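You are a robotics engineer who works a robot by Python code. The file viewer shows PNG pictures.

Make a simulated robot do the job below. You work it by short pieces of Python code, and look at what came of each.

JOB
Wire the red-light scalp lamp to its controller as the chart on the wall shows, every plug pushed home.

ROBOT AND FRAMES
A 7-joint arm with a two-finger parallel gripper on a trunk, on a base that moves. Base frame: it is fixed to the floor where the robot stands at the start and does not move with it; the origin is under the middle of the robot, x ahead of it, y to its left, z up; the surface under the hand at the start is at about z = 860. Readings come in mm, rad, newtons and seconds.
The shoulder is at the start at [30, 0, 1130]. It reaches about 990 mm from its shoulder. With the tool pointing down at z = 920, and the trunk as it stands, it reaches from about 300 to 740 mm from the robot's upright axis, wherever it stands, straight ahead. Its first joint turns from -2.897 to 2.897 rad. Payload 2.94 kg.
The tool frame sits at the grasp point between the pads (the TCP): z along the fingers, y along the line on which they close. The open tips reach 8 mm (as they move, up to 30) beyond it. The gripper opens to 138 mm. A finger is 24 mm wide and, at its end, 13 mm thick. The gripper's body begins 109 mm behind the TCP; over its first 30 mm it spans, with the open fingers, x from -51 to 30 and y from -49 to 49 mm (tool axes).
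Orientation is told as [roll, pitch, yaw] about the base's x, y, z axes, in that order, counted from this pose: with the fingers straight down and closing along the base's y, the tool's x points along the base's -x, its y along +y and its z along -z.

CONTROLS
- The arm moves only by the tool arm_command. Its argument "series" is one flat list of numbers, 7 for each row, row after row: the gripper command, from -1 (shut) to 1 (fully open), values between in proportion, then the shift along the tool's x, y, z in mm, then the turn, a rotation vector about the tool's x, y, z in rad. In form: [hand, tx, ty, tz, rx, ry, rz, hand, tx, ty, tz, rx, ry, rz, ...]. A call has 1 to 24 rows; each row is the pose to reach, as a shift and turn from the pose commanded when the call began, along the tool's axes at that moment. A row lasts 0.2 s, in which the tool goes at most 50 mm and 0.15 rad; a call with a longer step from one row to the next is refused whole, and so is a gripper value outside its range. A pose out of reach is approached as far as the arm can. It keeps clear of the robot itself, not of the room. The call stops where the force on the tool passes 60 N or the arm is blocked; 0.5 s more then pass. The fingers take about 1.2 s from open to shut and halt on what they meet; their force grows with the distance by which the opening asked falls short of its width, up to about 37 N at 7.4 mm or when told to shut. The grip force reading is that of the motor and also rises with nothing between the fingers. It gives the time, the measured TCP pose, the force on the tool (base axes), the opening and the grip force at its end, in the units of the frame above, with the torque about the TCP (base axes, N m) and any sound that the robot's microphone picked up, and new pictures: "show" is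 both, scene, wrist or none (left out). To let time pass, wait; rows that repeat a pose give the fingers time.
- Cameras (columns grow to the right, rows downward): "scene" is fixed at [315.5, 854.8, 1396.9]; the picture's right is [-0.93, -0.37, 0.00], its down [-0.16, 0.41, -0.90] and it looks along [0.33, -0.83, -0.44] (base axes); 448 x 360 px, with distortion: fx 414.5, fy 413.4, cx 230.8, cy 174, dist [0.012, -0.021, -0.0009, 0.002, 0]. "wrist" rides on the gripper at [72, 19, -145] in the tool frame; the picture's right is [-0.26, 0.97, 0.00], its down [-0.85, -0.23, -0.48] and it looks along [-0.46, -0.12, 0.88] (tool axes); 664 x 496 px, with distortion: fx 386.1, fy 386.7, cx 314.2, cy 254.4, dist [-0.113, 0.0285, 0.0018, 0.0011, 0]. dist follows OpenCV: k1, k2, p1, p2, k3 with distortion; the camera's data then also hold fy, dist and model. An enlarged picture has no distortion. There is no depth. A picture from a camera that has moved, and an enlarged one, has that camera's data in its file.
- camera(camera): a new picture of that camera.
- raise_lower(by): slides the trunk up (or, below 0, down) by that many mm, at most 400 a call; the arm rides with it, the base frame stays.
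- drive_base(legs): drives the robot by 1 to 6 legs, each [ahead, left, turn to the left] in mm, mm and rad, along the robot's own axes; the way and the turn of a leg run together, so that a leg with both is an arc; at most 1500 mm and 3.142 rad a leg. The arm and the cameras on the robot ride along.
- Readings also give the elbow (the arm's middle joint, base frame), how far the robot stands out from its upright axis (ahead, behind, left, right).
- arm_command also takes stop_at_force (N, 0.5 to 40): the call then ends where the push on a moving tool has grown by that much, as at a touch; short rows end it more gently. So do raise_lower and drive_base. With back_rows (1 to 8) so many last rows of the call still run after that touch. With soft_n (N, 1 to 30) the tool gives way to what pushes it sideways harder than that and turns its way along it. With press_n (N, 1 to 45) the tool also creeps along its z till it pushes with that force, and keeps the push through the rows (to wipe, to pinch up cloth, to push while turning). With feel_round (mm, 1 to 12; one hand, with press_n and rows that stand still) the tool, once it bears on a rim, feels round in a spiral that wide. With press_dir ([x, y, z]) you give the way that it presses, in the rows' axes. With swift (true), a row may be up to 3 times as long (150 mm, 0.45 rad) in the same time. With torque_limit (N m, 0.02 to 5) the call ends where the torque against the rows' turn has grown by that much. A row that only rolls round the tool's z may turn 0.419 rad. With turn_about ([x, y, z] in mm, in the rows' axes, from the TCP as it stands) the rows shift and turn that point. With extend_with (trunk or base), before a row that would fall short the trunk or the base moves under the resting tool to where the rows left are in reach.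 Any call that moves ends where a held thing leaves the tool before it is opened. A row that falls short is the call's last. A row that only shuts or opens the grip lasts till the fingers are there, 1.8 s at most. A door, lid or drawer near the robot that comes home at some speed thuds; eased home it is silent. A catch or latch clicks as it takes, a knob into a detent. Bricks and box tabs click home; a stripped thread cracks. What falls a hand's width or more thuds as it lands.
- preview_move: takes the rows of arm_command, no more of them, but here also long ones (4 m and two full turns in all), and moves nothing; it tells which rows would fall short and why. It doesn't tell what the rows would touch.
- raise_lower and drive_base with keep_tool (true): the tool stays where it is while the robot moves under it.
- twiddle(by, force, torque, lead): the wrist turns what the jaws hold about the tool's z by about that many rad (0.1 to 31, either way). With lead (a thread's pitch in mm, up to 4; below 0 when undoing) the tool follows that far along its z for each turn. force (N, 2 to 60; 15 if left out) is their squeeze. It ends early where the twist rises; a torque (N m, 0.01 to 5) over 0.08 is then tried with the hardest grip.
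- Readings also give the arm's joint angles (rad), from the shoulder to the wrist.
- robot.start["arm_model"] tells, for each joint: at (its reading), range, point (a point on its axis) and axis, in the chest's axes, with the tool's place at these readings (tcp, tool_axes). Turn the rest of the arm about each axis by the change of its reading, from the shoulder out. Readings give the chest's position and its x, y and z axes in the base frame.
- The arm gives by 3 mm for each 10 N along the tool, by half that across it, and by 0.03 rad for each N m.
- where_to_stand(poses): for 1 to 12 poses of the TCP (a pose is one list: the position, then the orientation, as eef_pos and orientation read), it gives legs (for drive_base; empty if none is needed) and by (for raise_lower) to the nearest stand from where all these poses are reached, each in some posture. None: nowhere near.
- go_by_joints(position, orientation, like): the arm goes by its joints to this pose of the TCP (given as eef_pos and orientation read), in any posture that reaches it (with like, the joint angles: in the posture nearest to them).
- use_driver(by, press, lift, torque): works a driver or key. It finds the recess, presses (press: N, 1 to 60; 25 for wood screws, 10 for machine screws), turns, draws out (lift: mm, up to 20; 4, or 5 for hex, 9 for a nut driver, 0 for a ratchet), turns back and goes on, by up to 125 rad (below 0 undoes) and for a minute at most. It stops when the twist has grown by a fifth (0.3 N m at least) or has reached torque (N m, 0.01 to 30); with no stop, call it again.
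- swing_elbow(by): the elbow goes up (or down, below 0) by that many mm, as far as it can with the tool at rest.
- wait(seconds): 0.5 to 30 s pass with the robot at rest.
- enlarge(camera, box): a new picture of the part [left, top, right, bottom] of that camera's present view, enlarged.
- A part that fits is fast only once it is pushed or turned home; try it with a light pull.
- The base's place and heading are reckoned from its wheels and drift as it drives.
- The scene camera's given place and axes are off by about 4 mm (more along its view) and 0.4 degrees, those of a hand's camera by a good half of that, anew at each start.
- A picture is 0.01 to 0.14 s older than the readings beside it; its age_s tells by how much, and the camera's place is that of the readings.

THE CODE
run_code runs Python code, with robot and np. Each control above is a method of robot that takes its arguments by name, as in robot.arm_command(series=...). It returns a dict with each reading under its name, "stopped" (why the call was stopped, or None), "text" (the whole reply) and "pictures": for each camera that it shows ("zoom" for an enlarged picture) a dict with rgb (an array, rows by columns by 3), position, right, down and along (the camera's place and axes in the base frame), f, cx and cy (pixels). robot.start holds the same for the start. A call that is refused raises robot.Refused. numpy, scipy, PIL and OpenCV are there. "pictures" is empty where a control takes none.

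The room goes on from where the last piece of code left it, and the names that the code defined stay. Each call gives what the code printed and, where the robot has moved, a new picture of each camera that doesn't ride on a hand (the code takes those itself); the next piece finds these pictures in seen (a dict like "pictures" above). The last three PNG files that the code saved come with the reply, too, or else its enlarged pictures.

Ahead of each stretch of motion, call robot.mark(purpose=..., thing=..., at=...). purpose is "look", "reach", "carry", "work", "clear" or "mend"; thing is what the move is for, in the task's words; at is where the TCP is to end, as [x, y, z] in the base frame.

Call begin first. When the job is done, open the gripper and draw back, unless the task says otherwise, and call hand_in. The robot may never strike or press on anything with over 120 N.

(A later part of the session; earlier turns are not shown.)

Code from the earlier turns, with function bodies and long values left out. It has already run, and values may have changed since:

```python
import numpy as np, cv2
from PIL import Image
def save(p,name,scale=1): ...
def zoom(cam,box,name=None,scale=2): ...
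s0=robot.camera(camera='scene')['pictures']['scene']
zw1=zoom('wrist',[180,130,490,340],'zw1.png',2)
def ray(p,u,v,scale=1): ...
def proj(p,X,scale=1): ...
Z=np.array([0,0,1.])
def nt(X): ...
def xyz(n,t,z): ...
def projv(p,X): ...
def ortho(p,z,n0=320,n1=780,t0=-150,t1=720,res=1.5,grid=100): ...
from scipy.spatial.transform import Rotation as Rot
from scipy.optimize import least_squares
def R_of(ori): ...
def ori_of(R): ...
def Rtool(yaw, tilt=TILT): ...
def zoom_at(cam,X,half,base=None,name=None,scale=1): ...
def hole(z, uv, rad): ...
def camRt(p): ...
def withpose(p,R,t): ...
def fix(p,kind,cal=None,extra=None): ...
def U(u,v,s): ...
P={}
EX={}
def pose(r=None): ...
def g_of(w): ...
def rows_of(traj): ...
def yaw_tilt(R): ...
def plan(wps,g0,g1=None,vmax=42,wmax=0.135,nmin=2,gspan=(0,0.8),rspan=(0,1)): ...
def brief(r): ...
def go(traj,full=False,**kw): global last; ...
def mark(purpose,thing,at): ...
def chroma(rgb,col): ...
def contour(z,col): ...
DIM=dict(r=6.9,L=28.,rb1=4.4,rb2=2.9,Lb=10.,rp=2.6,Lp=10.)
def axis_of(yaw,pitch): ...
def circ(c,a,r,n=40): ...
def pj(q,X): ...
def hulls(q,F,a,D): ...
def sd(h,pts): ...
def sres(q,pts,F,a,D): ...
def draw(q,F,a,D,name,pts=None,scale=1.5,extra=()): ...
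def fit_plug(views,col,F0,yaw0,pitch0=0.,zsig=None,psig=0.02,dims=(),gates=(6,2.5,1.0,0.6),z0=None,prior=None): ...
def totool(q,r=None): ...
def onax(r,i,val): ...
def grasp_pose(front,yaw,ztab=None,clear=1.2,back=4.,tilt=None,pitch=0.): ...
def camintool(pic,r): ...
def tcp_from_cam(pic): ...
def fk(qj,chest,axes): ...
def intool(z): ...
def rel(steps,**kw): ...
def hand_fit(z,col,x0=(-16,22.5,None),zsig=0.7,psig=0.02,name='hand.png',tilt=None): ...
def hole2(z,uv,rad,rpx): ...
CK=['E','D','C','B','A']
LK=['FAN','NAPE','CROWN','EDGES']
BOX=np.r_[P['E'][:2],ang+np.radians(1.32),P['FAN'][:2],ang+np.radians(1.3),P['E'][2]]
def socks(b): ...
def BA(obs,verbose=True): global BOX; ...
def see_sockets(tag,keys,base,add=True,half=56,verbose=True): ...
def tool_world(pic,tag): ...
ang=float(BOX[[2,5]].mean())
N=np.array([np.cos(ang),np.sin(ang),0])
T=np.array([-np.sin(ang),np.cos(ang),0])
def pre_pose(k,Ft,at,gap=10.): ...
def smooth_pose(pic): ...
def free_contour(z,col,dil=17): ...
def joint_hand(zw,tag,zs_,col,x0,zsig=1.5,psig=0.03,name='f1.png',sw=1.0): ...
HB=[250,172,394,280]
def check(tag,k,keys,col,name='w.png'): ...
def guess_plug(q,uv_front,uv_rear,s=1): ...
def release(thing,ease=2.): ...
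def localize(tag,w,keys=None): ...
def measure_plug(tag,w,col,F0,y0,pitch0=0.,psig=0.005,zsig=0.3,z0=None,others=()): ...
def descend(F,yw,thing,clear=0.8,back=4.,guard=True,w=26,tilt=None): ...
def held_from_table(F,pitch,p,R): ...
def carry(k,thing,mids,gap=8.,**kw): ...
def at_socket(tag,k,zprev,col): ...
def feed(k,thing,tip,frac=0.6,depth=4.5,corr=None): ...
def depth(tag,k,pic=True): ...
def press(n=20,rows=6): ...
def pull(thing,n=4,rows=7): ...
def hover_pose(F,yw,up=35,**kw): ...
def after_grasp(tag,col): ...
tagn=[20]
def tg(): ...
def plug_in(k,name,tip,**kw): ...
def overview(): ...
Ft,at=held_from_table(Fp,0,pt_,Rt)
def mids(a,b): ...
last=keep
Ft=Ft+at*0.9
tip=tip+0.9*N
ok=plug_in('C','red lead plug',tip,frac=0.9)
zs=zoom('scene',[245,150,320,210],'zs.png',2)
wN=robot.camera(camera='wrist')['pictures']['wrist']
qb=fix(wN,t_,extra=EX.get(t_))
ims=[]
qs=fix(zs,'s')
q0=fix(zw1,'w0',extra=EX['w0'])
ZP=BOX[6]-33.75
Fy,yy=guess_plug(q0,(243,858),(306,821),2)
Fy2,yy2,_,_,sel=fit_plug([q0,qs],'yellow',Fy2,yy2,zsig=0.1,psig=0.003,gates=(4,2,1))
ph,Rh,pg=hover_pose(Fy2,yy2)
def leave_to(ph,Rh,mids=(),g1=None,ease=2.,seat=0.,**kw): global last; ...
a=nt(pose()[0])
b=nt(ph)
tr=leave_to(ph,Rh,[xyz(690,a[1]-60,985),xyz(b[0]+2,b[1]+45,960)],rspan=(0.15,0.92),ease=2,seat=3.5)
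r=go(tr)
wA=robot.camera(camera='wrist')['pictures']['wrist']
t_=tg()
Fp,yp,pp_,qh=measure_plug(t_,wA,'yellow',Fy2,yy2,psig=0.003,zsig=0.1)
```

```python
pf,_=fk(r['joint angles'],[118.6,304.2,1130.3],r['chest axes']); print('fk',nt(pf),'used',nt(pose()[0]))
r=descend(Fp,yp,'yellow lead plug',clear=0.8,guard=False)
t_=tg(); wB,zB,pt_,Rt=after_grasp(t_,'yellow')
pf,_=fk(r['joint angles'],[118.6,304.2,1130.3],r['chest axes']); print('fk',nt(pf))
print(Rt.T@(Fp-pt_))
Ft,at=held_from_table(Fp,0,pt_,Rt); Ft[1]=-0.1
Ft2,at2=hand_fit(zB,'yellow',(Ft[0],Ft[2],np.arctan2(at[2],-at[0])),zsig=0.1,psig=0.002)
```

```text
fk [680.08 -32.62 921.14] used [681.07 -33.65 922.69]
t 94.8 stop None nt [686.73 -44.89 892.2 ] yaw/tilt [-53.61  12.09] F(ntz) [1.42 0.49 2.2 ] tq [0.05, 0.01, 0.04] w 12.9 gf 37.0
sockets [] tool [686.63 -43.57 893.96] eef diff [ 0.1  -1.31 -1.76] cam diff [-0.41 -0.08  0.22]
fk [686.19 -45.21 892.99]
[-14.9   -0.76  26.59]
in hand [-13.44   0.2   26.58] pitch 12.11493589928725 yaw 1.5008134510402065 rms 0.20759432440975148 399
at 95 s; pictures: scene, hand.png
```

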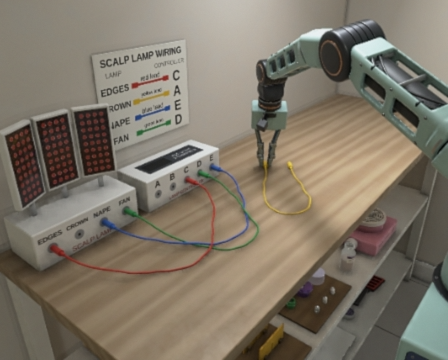

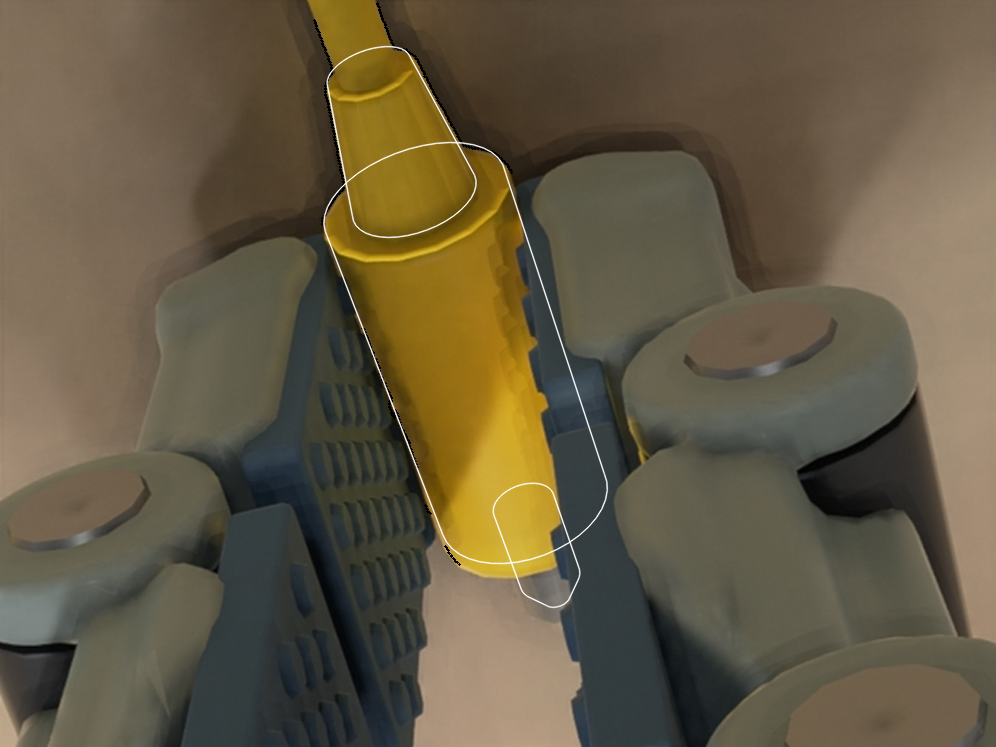

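```python
Ft=np.array([-14.3,-0.1,25.8]); last['eef_pos']=list(xyz(686.6,-44.6,892.6))
r=carry('CROWN','yellow lead plug to CROWN',lambda a,b:[(a[0]-2,a[1]+3,a[2]+28),(650,30,985),(610,200,1010),(605,400,1005),(655,b[1]-12,975),(b[0]-24,b[1],b[2]+14),(b[0]-7,b[1],b[2]+2)],vmax=40,rspan=(0.06,0.8))
t_=tg(); wC,zC,zs,tip=at_socket(t_,'CROWN',zB,'yellow'); overview()
```

```text
20 every row is in reach aim [722.23 539.11 926.37]
t 99.3 stop None nt [719.17 539.43 923.7 ] yaw/tilt [-0.05 12.15] F(ntz) [0.35 0.61 0.1 ] tq [0.03, 0.02, -0.03] w 12.9 gf 36.8
sockets [] tool [721.59 539.67 923.71] eef diff [-2.43 -0.24 -0.01] cam diff [-0.18 -0.38  0.23]
tip - socket [-9.71  0.3  -2.41] axis [-0.19  0.  ]
at 100 s; pictures: scene, f1.png, w.png, o2.png
```

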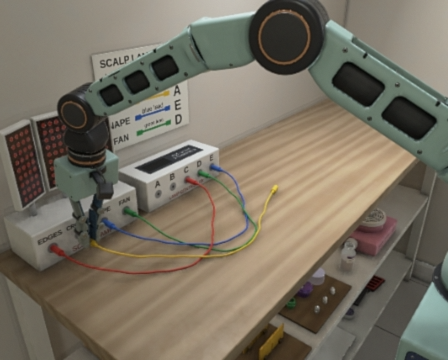

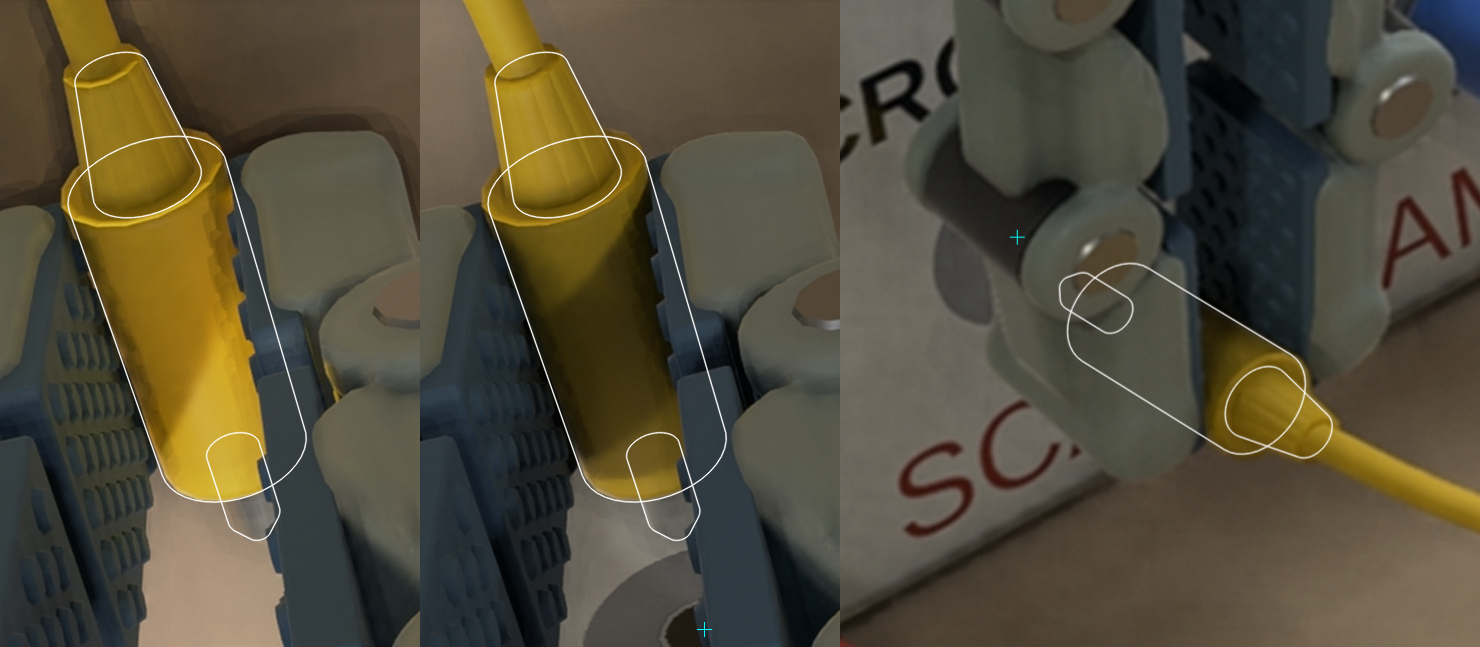

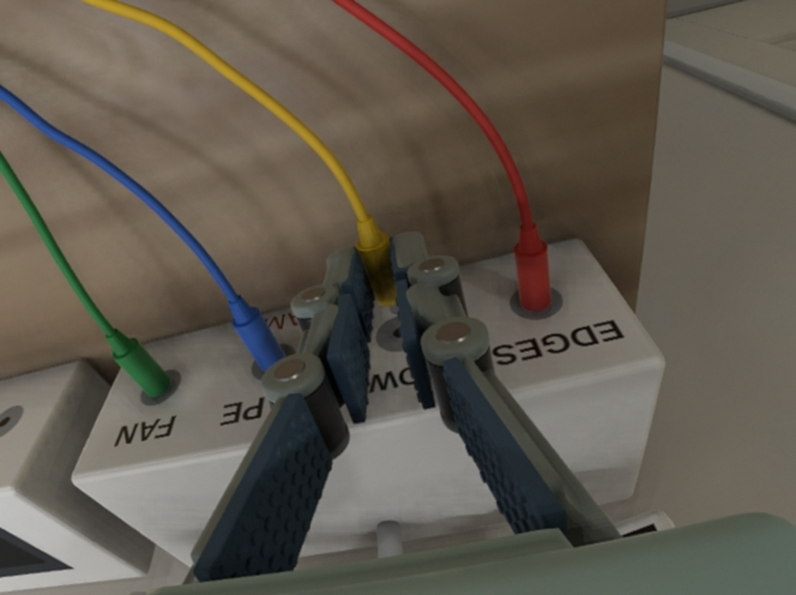

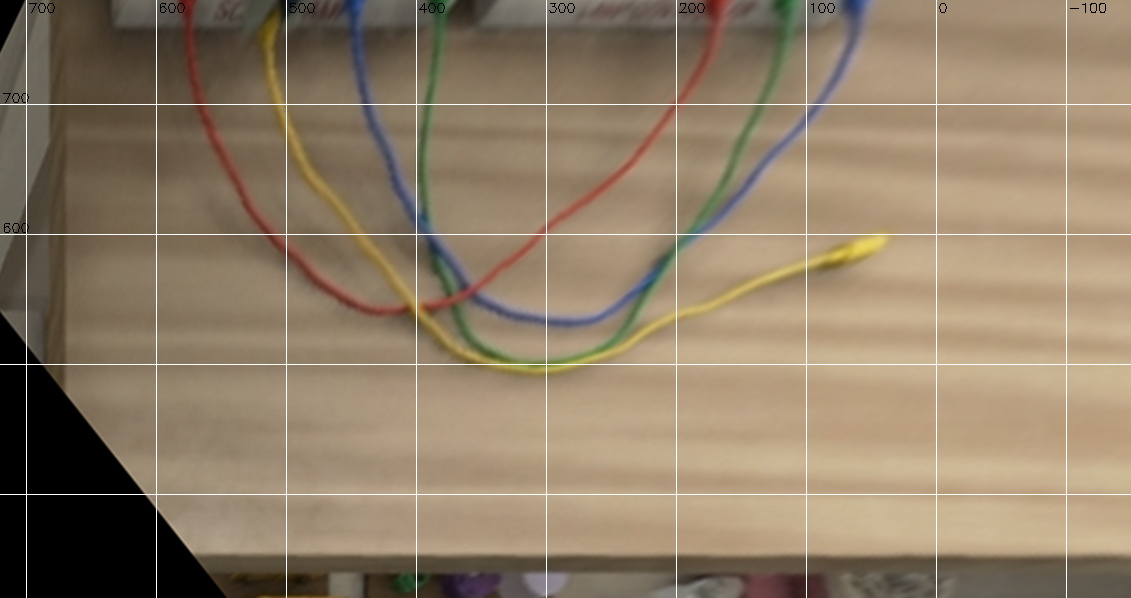

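```python
from scipy.ndimage import map_coordinates
def ring_obs(tag,w,keys,extra=None,rr=12.0,span=2.6):
    qb=fix(w,tag,extra=extra); out=[]; ims=[]
    for k in keys:
        u,v=proj(qb,P[k]); H,W=w['rgb'].shape[:2]
        dv=P[k]-qb['position']
        if np.hypot(dv@qb['right'],dv@qb['down'])/(dv@qb['along'])>1.2 or not(15<u<W-15 and 15<v<H-15): continue
        half=56; hh=half*H/W; u=np.clip(u,half,W-half); v=np.clip(v,hh,H-hh)
        z=zoom('wrist',[int(u-half),int(v-hh),int(u+half),int(v+hh)]); q=fix(z,tag,extra=extra)
        rgb=cv2.GaussianBlur(np.asarray(z['rgb']).astype(np.float32),(0,0),1.2); g=rgb.mean(2); sat=(rgb.max(2)-rgb.min(2))/(g+1)
        im=np.ascontiguousarray(z['rgb']).copy()
        for a in np.linspace(0,2*np.pi,72,endpoint=False):
            e=np.cos(a)*T+np.sin(a)*Z; rs=np.linspace(rr-span,rr+span,53); uv=pj(q,P[k]+rs[:,None]*e)
            if uv.min()<1 or uv[:,0].max()>g.shape[1]-2 or uv[:,1].max()>g.shape[0]-2: continue
            pr=map_coordinates(g,uv[:,::-1].T,order=1); sa=map_coordinates(sat,uv[:,::-1].T,order=1); rb=map_coordinates(rgb[...,0]-rgb[...,2],uv[:,::-1].T,order=1)
            if sa.max()>0.22 or rb.min()<-4: continue
            d=np.gradient(pr); i=np.argmax(d)
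            if i<5 or i>47: continue
            lo,hi=pr[max(0,i-6)],pr[min(52,i+6)]
            if not(1.13<hi/lo<1.6) or rb[min(52,i+6)]<5: continue
            wgt=np.clip(d[i-3:i+4],0,None); c=(uv[i-3:i+4]*wgt[:,None]).sum(0)/wgt.sum()
            out.append((k,ray(q,*c))); cv2.circle(im,tuple(np.round(c).astype(int)),2,(0,255,0),-1)
        ims.append(cv2.resize(im,None,fx=0.55,fy=0.55))
    Image.fromarray(np.hstack(ims)).save('socks.png')
    return out
def ring_fit(ro,free_r=False):
    def f(x):
        res=[]
        for k,(o,d) in ro:
            o2=o+x[:3]; X=o2+d*((P[k]-o2)@N)/(d@N); res.append(np.linalg.norm(X-P[k])-x[3])
        return np.r_[np.array(res)/0.15*np.sqrt(30/len(res)),x[:3]/3,(x[3]-RR)/(1 if free_r else 0.02)]
    s=least_squares(f,[0,0,0,RR],loss='soft_l1',f_scale=0.7); print('shift',nt(s.x[:3]),'r',s.x[3],'n',{k:sum(a==k for a,_ in ro) for k in set(a for a,_ in ro)},'med',np.median(np.abs(s.fun[:-4]))*0.15/np.sqrt(30/len(ro)))
    return s.x[:3]
RR=12.
ro=ring_obs(t_,wC,LK); sh=ring_fit(ro,True)
pt_,Rt=tool_world(wC,t_); print('tip',nt(pt_+sh+Rt@(Ft+at*DIM['Lp'])-P['CROWN']))
```

```text
shift [-1.54  0.26  0.52] r 11.049098935177026 n {'NAPE': 15, 'CROWN': 26, 'FAN': 32, 'EDGES': 29} med 0.02851026489705966
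tip [-10.19   0.64  -2.14]
at 100 s; pictures: socks.png
```

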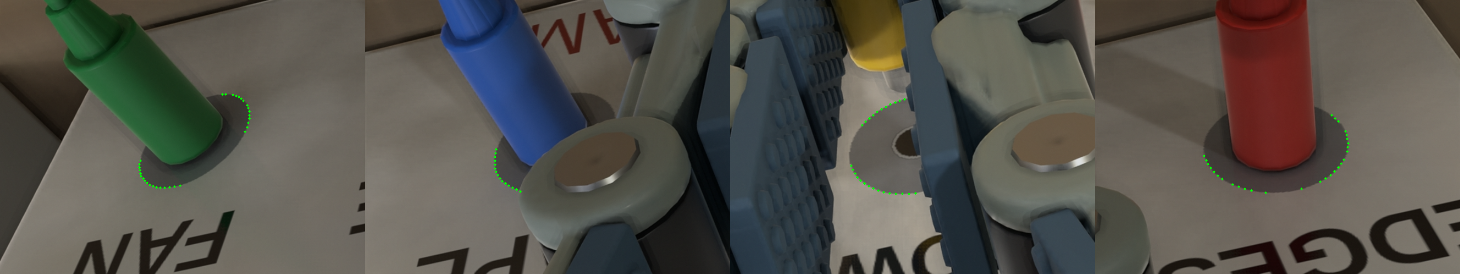

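```python
RR=11.05
def depth(tag,k,pic=True):
    w=robot.camera(camera='wrist')['pictures']['wrist']
    ro=ring_obs(tag,w,CK+LK); sh=ring_fit(ro); p,R=tool_world(w,tag); p=p+sh
    Re=pose()[1]; last['eef_pos']=list(p); last['orientation']=list(ori_of(Rot.from_matrix([R,R,Re]).mean().as_matrix()))
    e=nt(p+R@Ft-P[k]); print('front - socket',e)
    if pic:
        z=zoom('wrist',HB); draw(intool(z),Ft,at,DIM,'w.png',extra=[R.T@(P[k]-p)],scale=1.2)
    return e,w
tip=pt_+sh+Rt@(Ft+at*DIM['Lp']); last['eef_pos']=list(pt_+sh)
ok=plug_in('CROWN','yellow lead plug',tip,corr=1.6*Z-0.4*T); print(ok)
zs=zoom('scene',[238,165,313,225],'zs.png',2); overview()
```

```text
t 100.8 stop None nt [732.54 536.73 925.7 ] yaw/tilt [-0.13 11.63] F(ntz) [-4.96 -0.41  1.8 ] tq [0.0, 0.1, -0.01] w 12.9 gf 36.9
shift [ 0.04 -0.05 -0.12] r 11.05394092528939 n {'NAPE': 24, 'CROWN': 6, 'FAN': 30, 'EDGES': 42} med 0.05405769022336404
front - socket [-6.91 -0.56 -0.01]
t 102.3 stop None nt [739.47 537.16 926.9 ] yaw/tilt [-0.26 10.66] F(ntz) [-17.95  -1.44   2.3 ] tq [0.06, 0.4, -0.03] w 12.9 gf 36.7
['heard: snap']
shift [-2.15  0.74  0.63] r 11.055319936797428 n {'NAPE': 24, 'FAN': 31, 'EDGES': 29} med 0.052107862886799694
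front - socket [ 0.   -0.46  0.02]
t 103.8 stop None nt [739.38 537.86 924.9 ] yaw/tilt [-0.14 12.43] F(ntz) [4.67 0.75 0.5 ] tq [0.01, -0.13, 0.07] w 12.9 gf 36.9
[]
shift [-0.43  0.34  0.97] r 11.052143379522027 n {'NAPE': 24, 'CROWN': 1, 'FAN': 31, 'EDGES': 34} med 0.03152853201400684
front - socket [-0.97 -0.55 -0.  ]
True
at 104 s; pictures: scene, w.png, zs.png, o2.png
```

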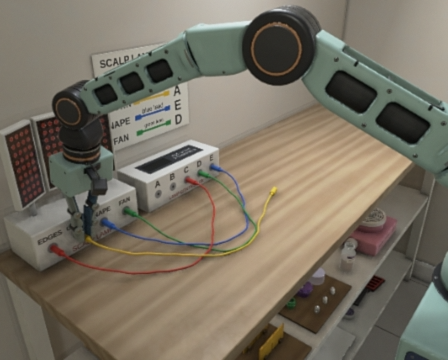

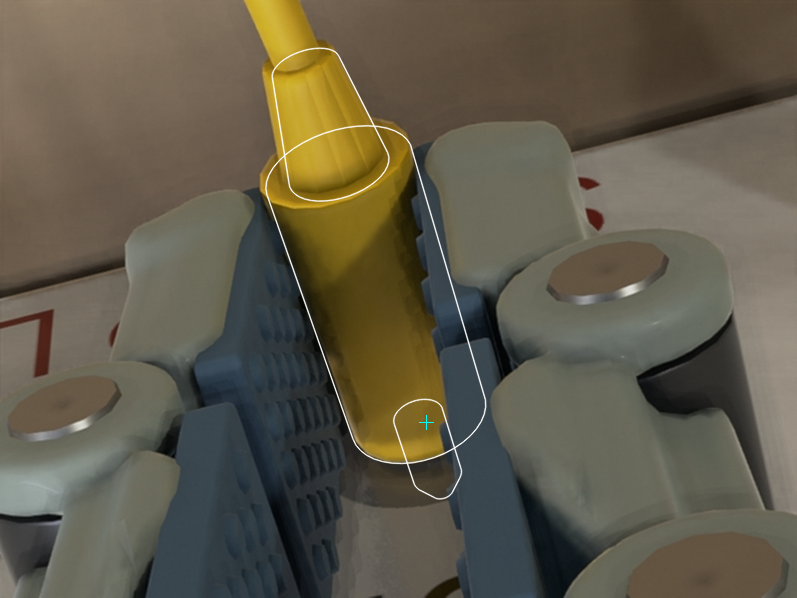

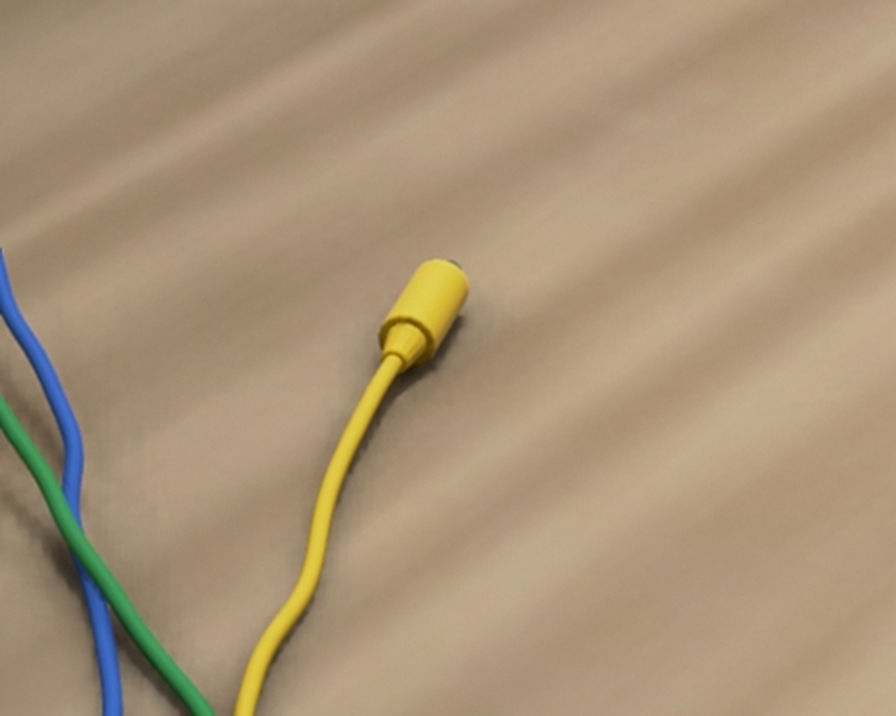

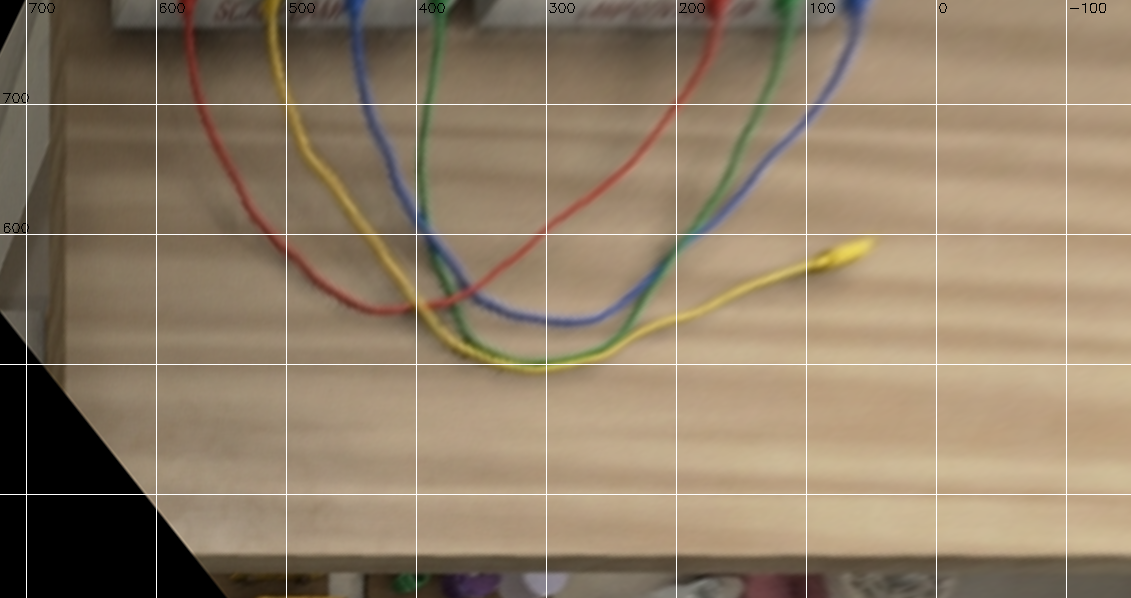

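```python
def gaps(tag,w,items,name='f2.png'):
    ro=ring_obs(tag,w,CK+LK); sh=ring_fit(ro); ims=[]
    for k,col in items:
        qb=fix(w,tag); z=zoom_at('wrist',P[k]-18*N-sh,56,qb); q=fix(z,tag); q=withpose(q,camRt(q)[0],q['position']+sh)
        F,yw,pt,D,sel=fit_plug([q],col,P[k].copy(),ang,zsig=0.05,psig=0.003,gates=(2.5,1.2,0.6)); print('   ',k,nt(F-P[k]))
        ims.append(draw(q,P[k],N,DIM,None,scale=1.)[:,130:530])
    Image.fromarray(np.hstack(ims)).save(name)
wN=robot.camera(camera='wrist')['pictures']['wrist']
gaps(tg(),wN,[('EDGES','red'),('FAN','green')])
qs=fix(zs,'s')
Fy,yy=guess_plug(qs,(443,283),(406,339),2)
Fy1,yy1,_,_,sel=fit_plug([qs],'yellow',Fy,yy,zsig=0.1,psig=0.003,gates=(5,3,1.5))
ph,Rh,pg=hover_pose(Fy1,yy1); print(nt(ph),nt(pg))
last['eef_pos']=list(pose()[0]-2*N)
a=nt(pose()[0]); b=nt(ph)
tr=leave_to(ph,Rh,[xyz(680,a[1]-70,990),xyz(b[0]+12,b[1]+60,965)],rspan=(0.12,0.92),ease=2,seat=3.5)
print(len(tr),robot.preview_move(series=rows_of(tr))['text'])
mark('reach','yellow lead plug',pg)
r=go(tr)
wA=robot.camera(camera='wrist')['pictures']['wrist']; save(wA,'w.png',1.2); t_=tg()
localize(t_,wA)
Fp,yp,pp_,qh=measure_plug(t_,wA,'yellow',Fy1,yy1,psig=0.003,zsig=0.1)
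```

```text
shift [-0.43  0.35  0.97] r 11.052578776152814 n {'NAPE': 23, 'CROWN': 1, 'FAN': 32, 'EDGES': 40} med 0.033592891412410175
fit [758.67 598.9  904.16] yaw 1.62 pitch 0.09 {} rms [0.216] [265]
    EDGES [-0.57 -0.11  0.01]
fit [757.99 418.57 904.16] yaw 1.24 pitch 0.05 {} rms [0.149] [275]
    FAN [-0.93 -0.44  0.01]
fit [582.97  66.02 870.41] yaw -72.97 pitch 0.44 {} rms [0.368] [286]
[574.77  92.82 925.2 ] [576.9   85.86 890.97]
18 every row is in reach
t 108.2 stop None nt [573.69  92.43 927.5 ] yaw/tilt [-73.12  11.8 ] F(ntz) [-0.25  0.14 -0.7 ] tq [-0.01, 0.0, -0.02] w 31.7 gf 0.0
sockets [] tool [574.2   91.82 927.36] eef diff [-0.51  0.61  0.14] cam diff [-0.41  0.06  0.23]
fit [582.8   65.22 870.44] yaw -73.37 pitch 0.05 {} rms [0.184] [252]
at 108 s; pictures: scene, f2.png, w.png, f1.png
```

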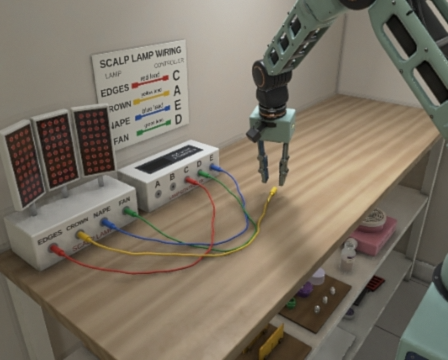

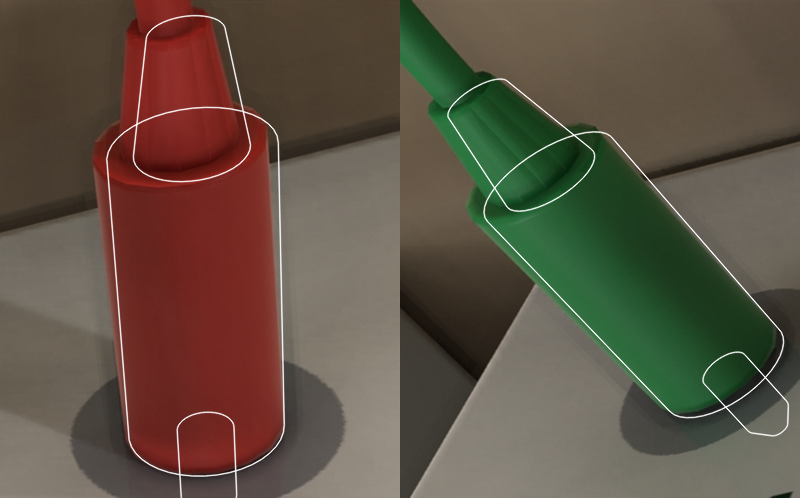

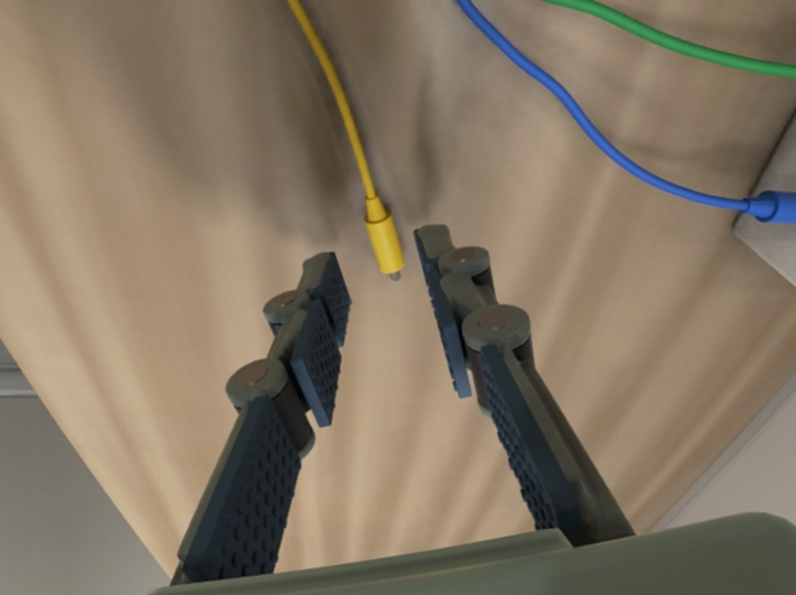

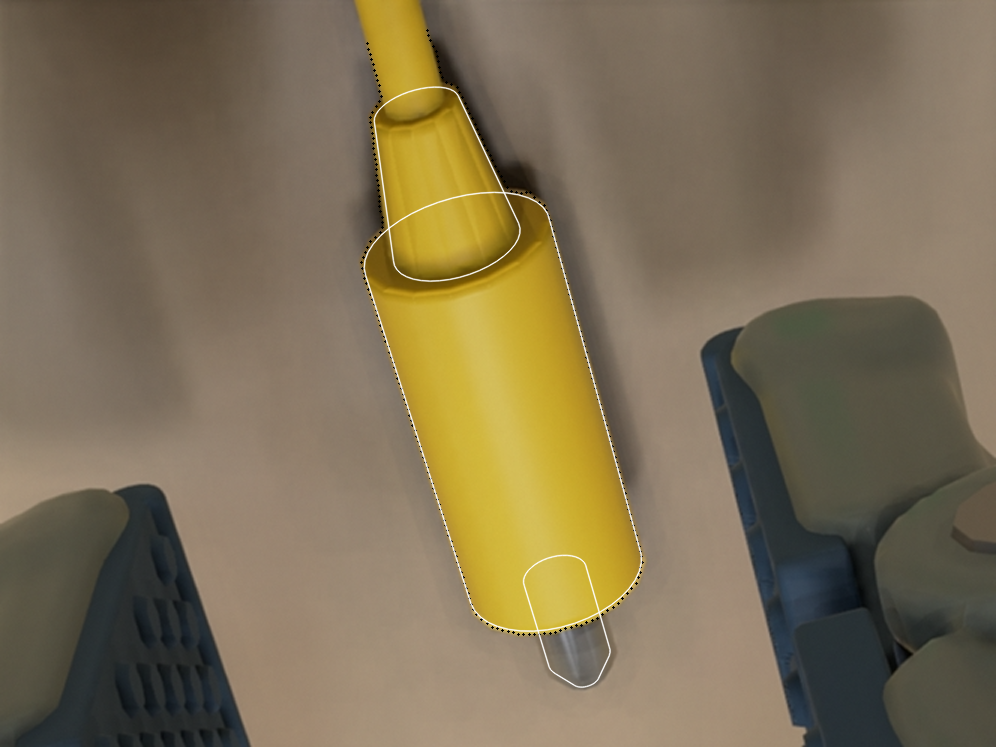

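```python
r=descend(Fp,yp,'yellow lead plug',clear=0.8,guard=False)
t_=tg(); wB,zB,pt_,Rt=after_grasp(t_,'yellow')
print(Rt.T@(Fp-pt_))
Ft,at=held_from_table(Fp,0,pt_,Rt); Ft[1]=-0.1
if 11.5<r['width']<13.6:
    r=carry('A','yellow lead plug to A',lambda a,b:[(a[0]+1,a[1]+3,a[2]+28),(595,150,985),(640,285,990),(b[0]-38,b[1]-2,b[2]+26),(b[0]-9,b[1],b[2]+2)],vmax=34,rspan=(0.07,0.8))
    t_=tg(); wC,zC,zs,tip=at_socket(t_,'A',zB,'yellow')
    ro=ring_obs(t_,wC,CK+LK,extra=EX.get(t_)); sh=ring_fit(ro); pt_,Rt=tool_world(wC,t_); tip=pt_+sh+Rt@(Ft+at*DIM['Lp']); print('tip',nt(tip-P['A']))
    overview()
```

```text
t 110.0 stop None nt [576.49  83.25 892.1 ] yaw/tilt [-73.07  12.03] F(ntz) [ 0.06 -0.61  1.5 ] tq [-0.02, -0.02, 0.02] w 12.8 gf 37.3
sockets [] tool [578.33  83.11 891.83] eef diff [-1.84  0.14  0.27] cam diff [-0.41  0.06  0.23]
[-13.72  -0.21  25.24]
15 every row is in reach aim [722.54 319.17 925.92]
t 113.5 stop None nt [723.86 319.81 923.3 ] yaw/tilt [-0.02 12.26] F(ntz) [-0.4  -0.42  0.  ] tq [0.0, 0.0, -0.02] w 12.3 gf 36.9
sockets [] tool [723.13 321.23 923.31] eef diff [ 0.73 -1.42 -0.01] cam diff [-0.18 -0.38  0.23]
tip - socket [-6.9   1.32 -2.35] axis [-0.14  0.03]
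shift [0.21 0.38 0.09] r 11.047139215032654 n {'A': 18, 'D': 37, 'NAPE': 16, 'B': 36, 'C': 34, 'E': 33, 'FAN': 34} med 0.06915710926053809
tip [-7.2   2.38 -2.51]
at 113 s; pictures: scene, f1.png, w.png, o2.png
```

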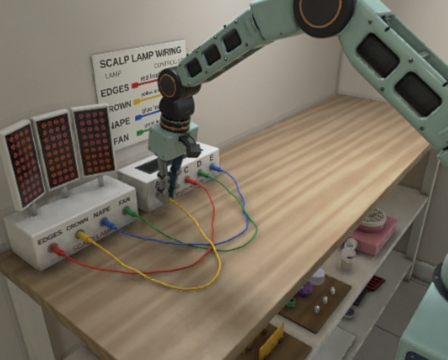

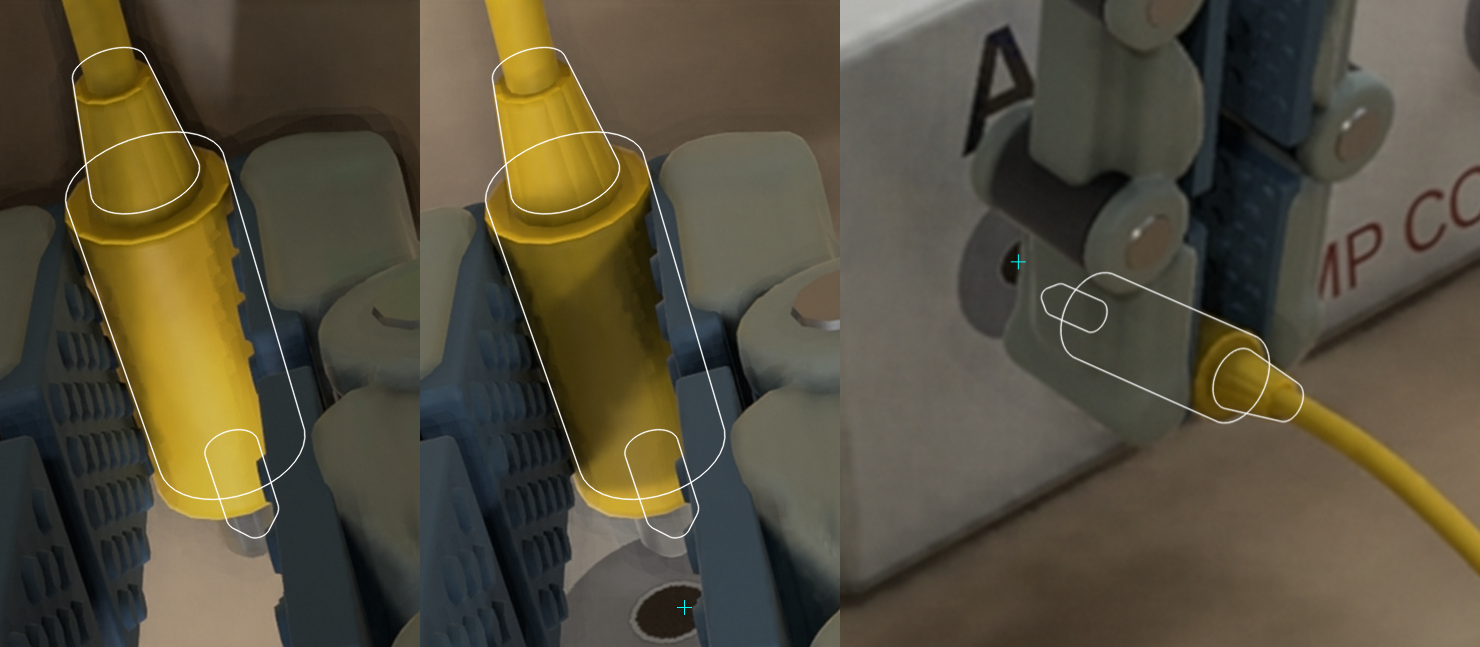

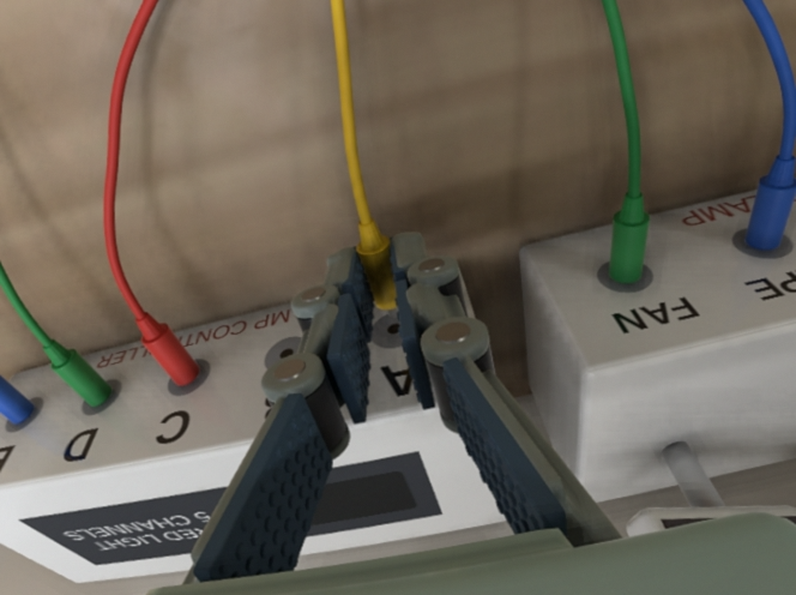

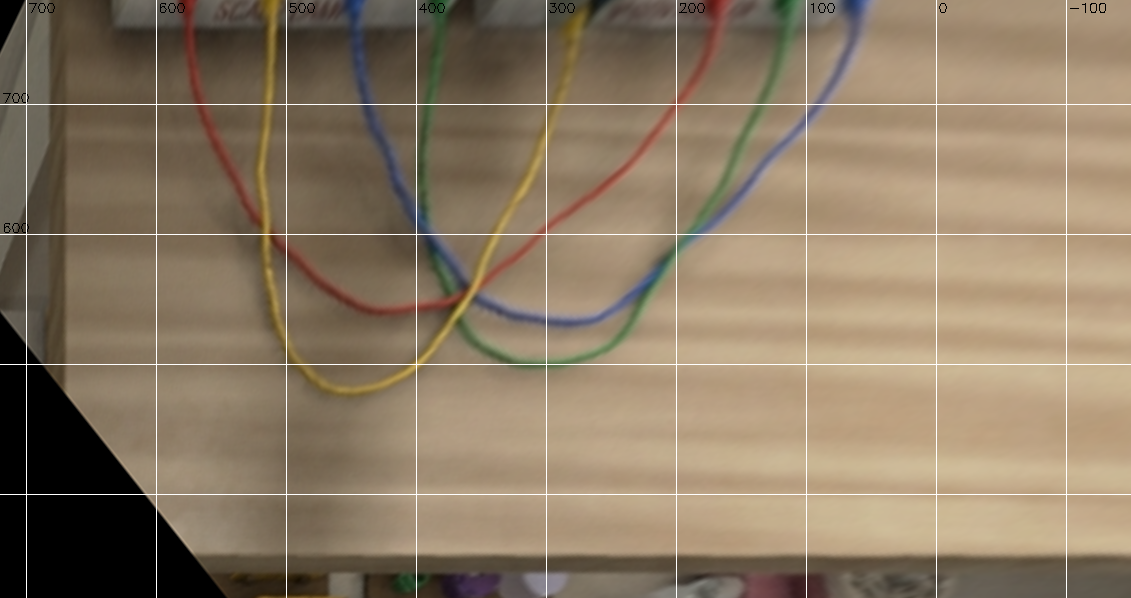

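```python
Ft=np.array([-15.5,-0.1,25.2]); tip=pt_+sh+Rt@(Ft+at*DIM['Lp']); print(nt(tip-P['A'])); last['eef_pos']=list(pt_+sh)
ok=plug_in('A','yellow lead plug',tip,corr=1.8*Z-2.0*T); print(ok)
wN=robot.camera(camera='wrist')['pictures']['wrist']
gaps(tg(),wN,[('C','red'),('D','green'),('FAN','green'),('NAPE','blue')])
```

```text
[-5.47  2.37 -2.09]
t 114.9 stop None nt [731.74 318.63 925.7 ] yaw/tilt [-0.2  11.92] F(ntz) [-3.14 -0.64 -1.4 ] tq [0.04, 0.08, -0.01] w 12.3 gf 37.1
shift [0.1  0.52 0.43] r 11.045717877349759 n {'A': 6, 'D': 44, 'NAPE': 13, 'B': 50, 'C': 49, 'E': 22, 'FAN': 37} med 0.09154145182506747
front - socket [-6.57  0.24  0.1 ]
t 116.4 stop None nt [740.02 318.29 925.2 ] yaw/tilt [-0.02 10.94] F(ntz) [-17.95  -0.3    1.7 ] tq [0.04, 0.31, 0.01] w 12.3 gf 36.8
['heard: snap']
shift [0.1  0.87 0.33] r 11.049666466922412 n {'D': 38, 'NAPE': 13, 'C': 49, 'B': 52, 'FAN': 37} med 0.059083476496786254
front - socket [ 0.75  0.32 -0.1 ]
t 117.9 stop None nt [736.71 318.63 924.8 ] yaw/tilt [-0.08 12.49] F(ntz) [ 5.23 -0.55 -1.8 ] tq [-0.03, -0.05, -0.05] w 12.3 gf 37.0
[]
shift [-0.32  0.66  0.32] r 11.05488450255514 n {'D': 40, 'NAPE': 13, 'C': 46, 'B': 54, 'FAN': 34} med 0.09302353223338855
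front - socket [-0.1   0.36 -0.2 ]
True
shift [-0.32  0.66  0.33] r 11.054905870263333 n {'D': 42, 'NAPE': 13, 'C': 46, 'B': 53, 'FAN': 36} med 0.09415380973750498
fit [757.11 218.98 904.17] yaw -0.09 pitch 0.07 {} rms [0.233] [251]
    C [-1.6  -0.08  0.02]
fit [758.05 168.64 904.16] yaw 0.47 pitch 0.08 {} rms [0.207] [276]
    D [-0.6  -0.43  0.01]
fit [757.56 419.09 904.15] yaw -0.87 pitch 0.04 {} rms [0.142] [262]
    FAN [-1.36  0.08 -0.  ]
fit [757.48 478.83 904.13] yaw 1.72 pitch 0.05 {} rms [0.334] [286]
    NAPE [-1.55 -0.18 -0.02]
at 118 s; pictures: scene, w.png, f2.png
```

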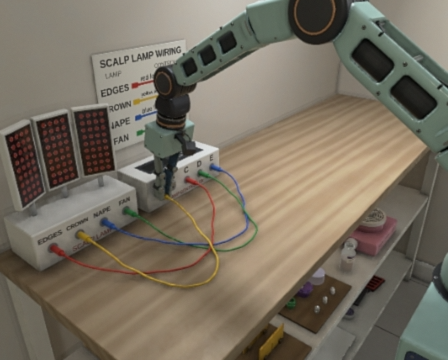

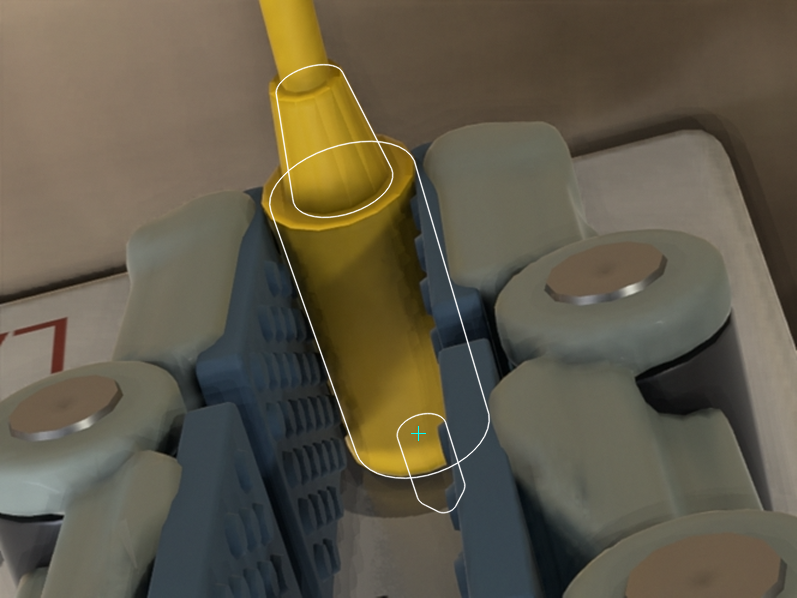

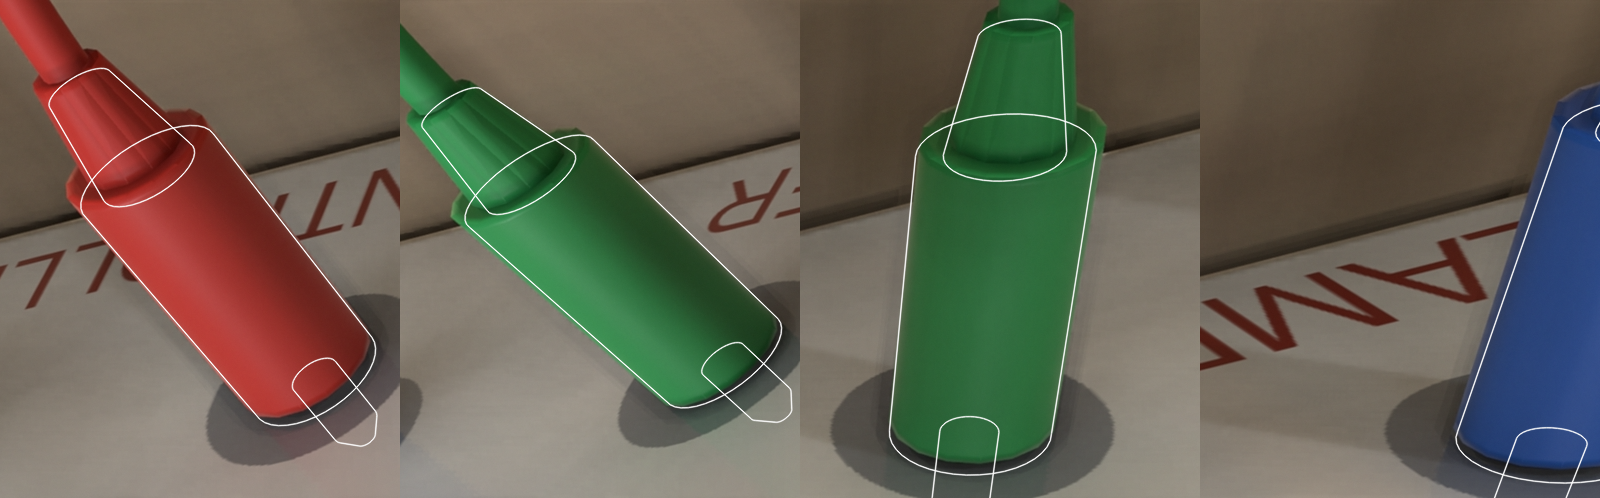

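```python
COL={'EDGES':'red','CROWN':'yellow','NAPE':'blue','FAN':'green','A':'yellow','C':'red','D':'green','E':'blue'}
def scene_gap(k,qw=None):
    z=zoom_at('scene',P[k]-15*N,37,fix(s0,'s')); q=fix(z,'s')
    # register on the ring's edge
    g=cv2.GaussianBlur(np.asarray(z['rgb']).astype(np.float32),(0,0),0.7); gm=g.mean(2); sat=(g.max(2)-g.min(2))/(gm+1); pts=[]
    for a in np.linspace(0,2*np.pi,90,endpoint=False):
        e=np.cos(a)*T+np.sin(a)*Z; rs=np.linspace(RR-2.2,RR+2.2,45); uv=pj(q,P[k]+rs[:,None]*e)
        pr=map_coordinates(gm,uv[:,::-1].T,order=1); sa=map_coordinates(sat,uv[:,::-1].T,order=1)
        if sa.max()>0.2: continue
        d=np.gradient(pr); i=np.argmax(d)
        if i<7 or i>37 or not(1.12<pr[i+7]/pr[i-7]<1.7): continue
        w_=np.clip(d[i-6:i+7],0,None); pts.append((uv[i-6:i+7]*w_[:,None]).sum(0)/w_.sum())
    pts=np.array(pts)
    def f(x):
        r_=[]
        for p_ in pts:
            o,d=ray(q,p_[0]-x[0],p_[1]-x[1]); X=o+d*((P[k]-o)@N)/(d@N); r_.append(np.linalg.norm(X-P[k])-RR)
        return np.array(r_)
    x=least_squares(f,[0,0.],loss='soft_l1',f_scale=0.15).x; q=dict(q); q['cx']+=x[0]; q['cy']+=x[1]
    print(k,'ring px shift',x,len(pts))
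    V=[q]+([qw] if qw is not None else [])
    F,yw,pt,D,sel=fit_plug(V,COL[k],P[k].copy(),ang,zsig=0.3,psig=0.03,gates=(2.5,1.5,1.0),prior=lambda x:[(x[:3]-P[k])@T/0.3,(x[3]-ang)/0.03]); print('   ',nt(F-P[k]))
    im=draw(q,P[k],N,DIM,None,scale=3); c=proj(q,P[k]-14*N,3); s=q['f']/np.linalg.norm(P[k]-q['position'])*3
    raw=cv2.resize(np.ascontiguousarray(z['rgb']),None,fx=3,fy=3,interpolation=cv2.INTER_CUBIC)
    return np.vstack([cv2.resize(cv2.getRectSubPix(i_,(int(56*s),int(42*s)),tuple(map(float,c))),(400,300)) for i_ in (raw,im)])
t_=tg(); ro=ring_obs(t_,wN,CK+LK); sh=ring_fit(ro)
def wz(k):
    qb=fix(wN,t_); z=zoom_at('wrist',P[k]-18*N-sh,56,qb); q=fix(z,t_); return withpose(q,camRt(q)[0],q['position']+sh)
a=[scene_gap(k,wz(k) if k in('FAN','NAPE') else None) for k in ['EDGES','CROWN','NAPE','FAN']]
b=[scene_gap(k,wz(k) if k in('C','D') else None) for k in ['C','D','E']]
Image.fromarray(np.hstack(a)).save('f1.png'); Image.fromarray(np.hstack(b)).save('f2.png')
```

```text
shift [-0.32  0.66  0.33] r 11.053800529786598 n {'D': 40, 'NAPE': 13, 'C': 44, 'B': 53, 'FAN': 36} med 0.09243556899906481
EDGES ring px shift [0.31 0.19] 49
fit [759.08 598.87 904.09] yaw 1.83 pitch 2.05 {} rms [0.236] [455]
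    [-0.17 -0.14 -0.06]
CROWN ring px shift [-0.08  0.13] 56
fit [758.28 538.86 904.11] yaw 2.23 pitch 2.81 {} rms [0.28] [443]
    [-0.85 -0.15 -0.03]
NAPE ring px shift [-0.51  0.16] 61
fit [757.64 478.83 904.15] yaw 1.13 pitch 0.57 {} rms [0.52, 0.333] [391, 286]
    [-1.38 -0.17  0.  ]
FAN ring px shift [-0.42  0.48] 57
fit [757.26 418.95 904.51] yaw -0.06 pitch -1.18 {} rms [0.343, 0.184] [408, 263]
    [-1.66 -0.06  0.36]
C ring px shift [-0.24  0.19] 62
fit [757.08 219.23 904.55] yaw 1.32 pitch 2.07 {} rms [0.242, 0.271] [376, 271]
    [-1.62  0.16  0.4 ]
D ring px shift [-0.1   0.26] 53
fit [757.81 169.03 904.58] yaw 0.9 pitch 0.7 {} rms [0.34, 0.241] [375, 288]
    [-0.85 -0.04  0.43]
E ring px shift [-0.2   0.28] 65
fit [757.51 118.73 904.47] yaw -2.39 pitch -0.84 {} rms [0.48] [350]
    [-1.11 -0.34  0.32]
at 118 s; pictures: f1.png, f2.png
```

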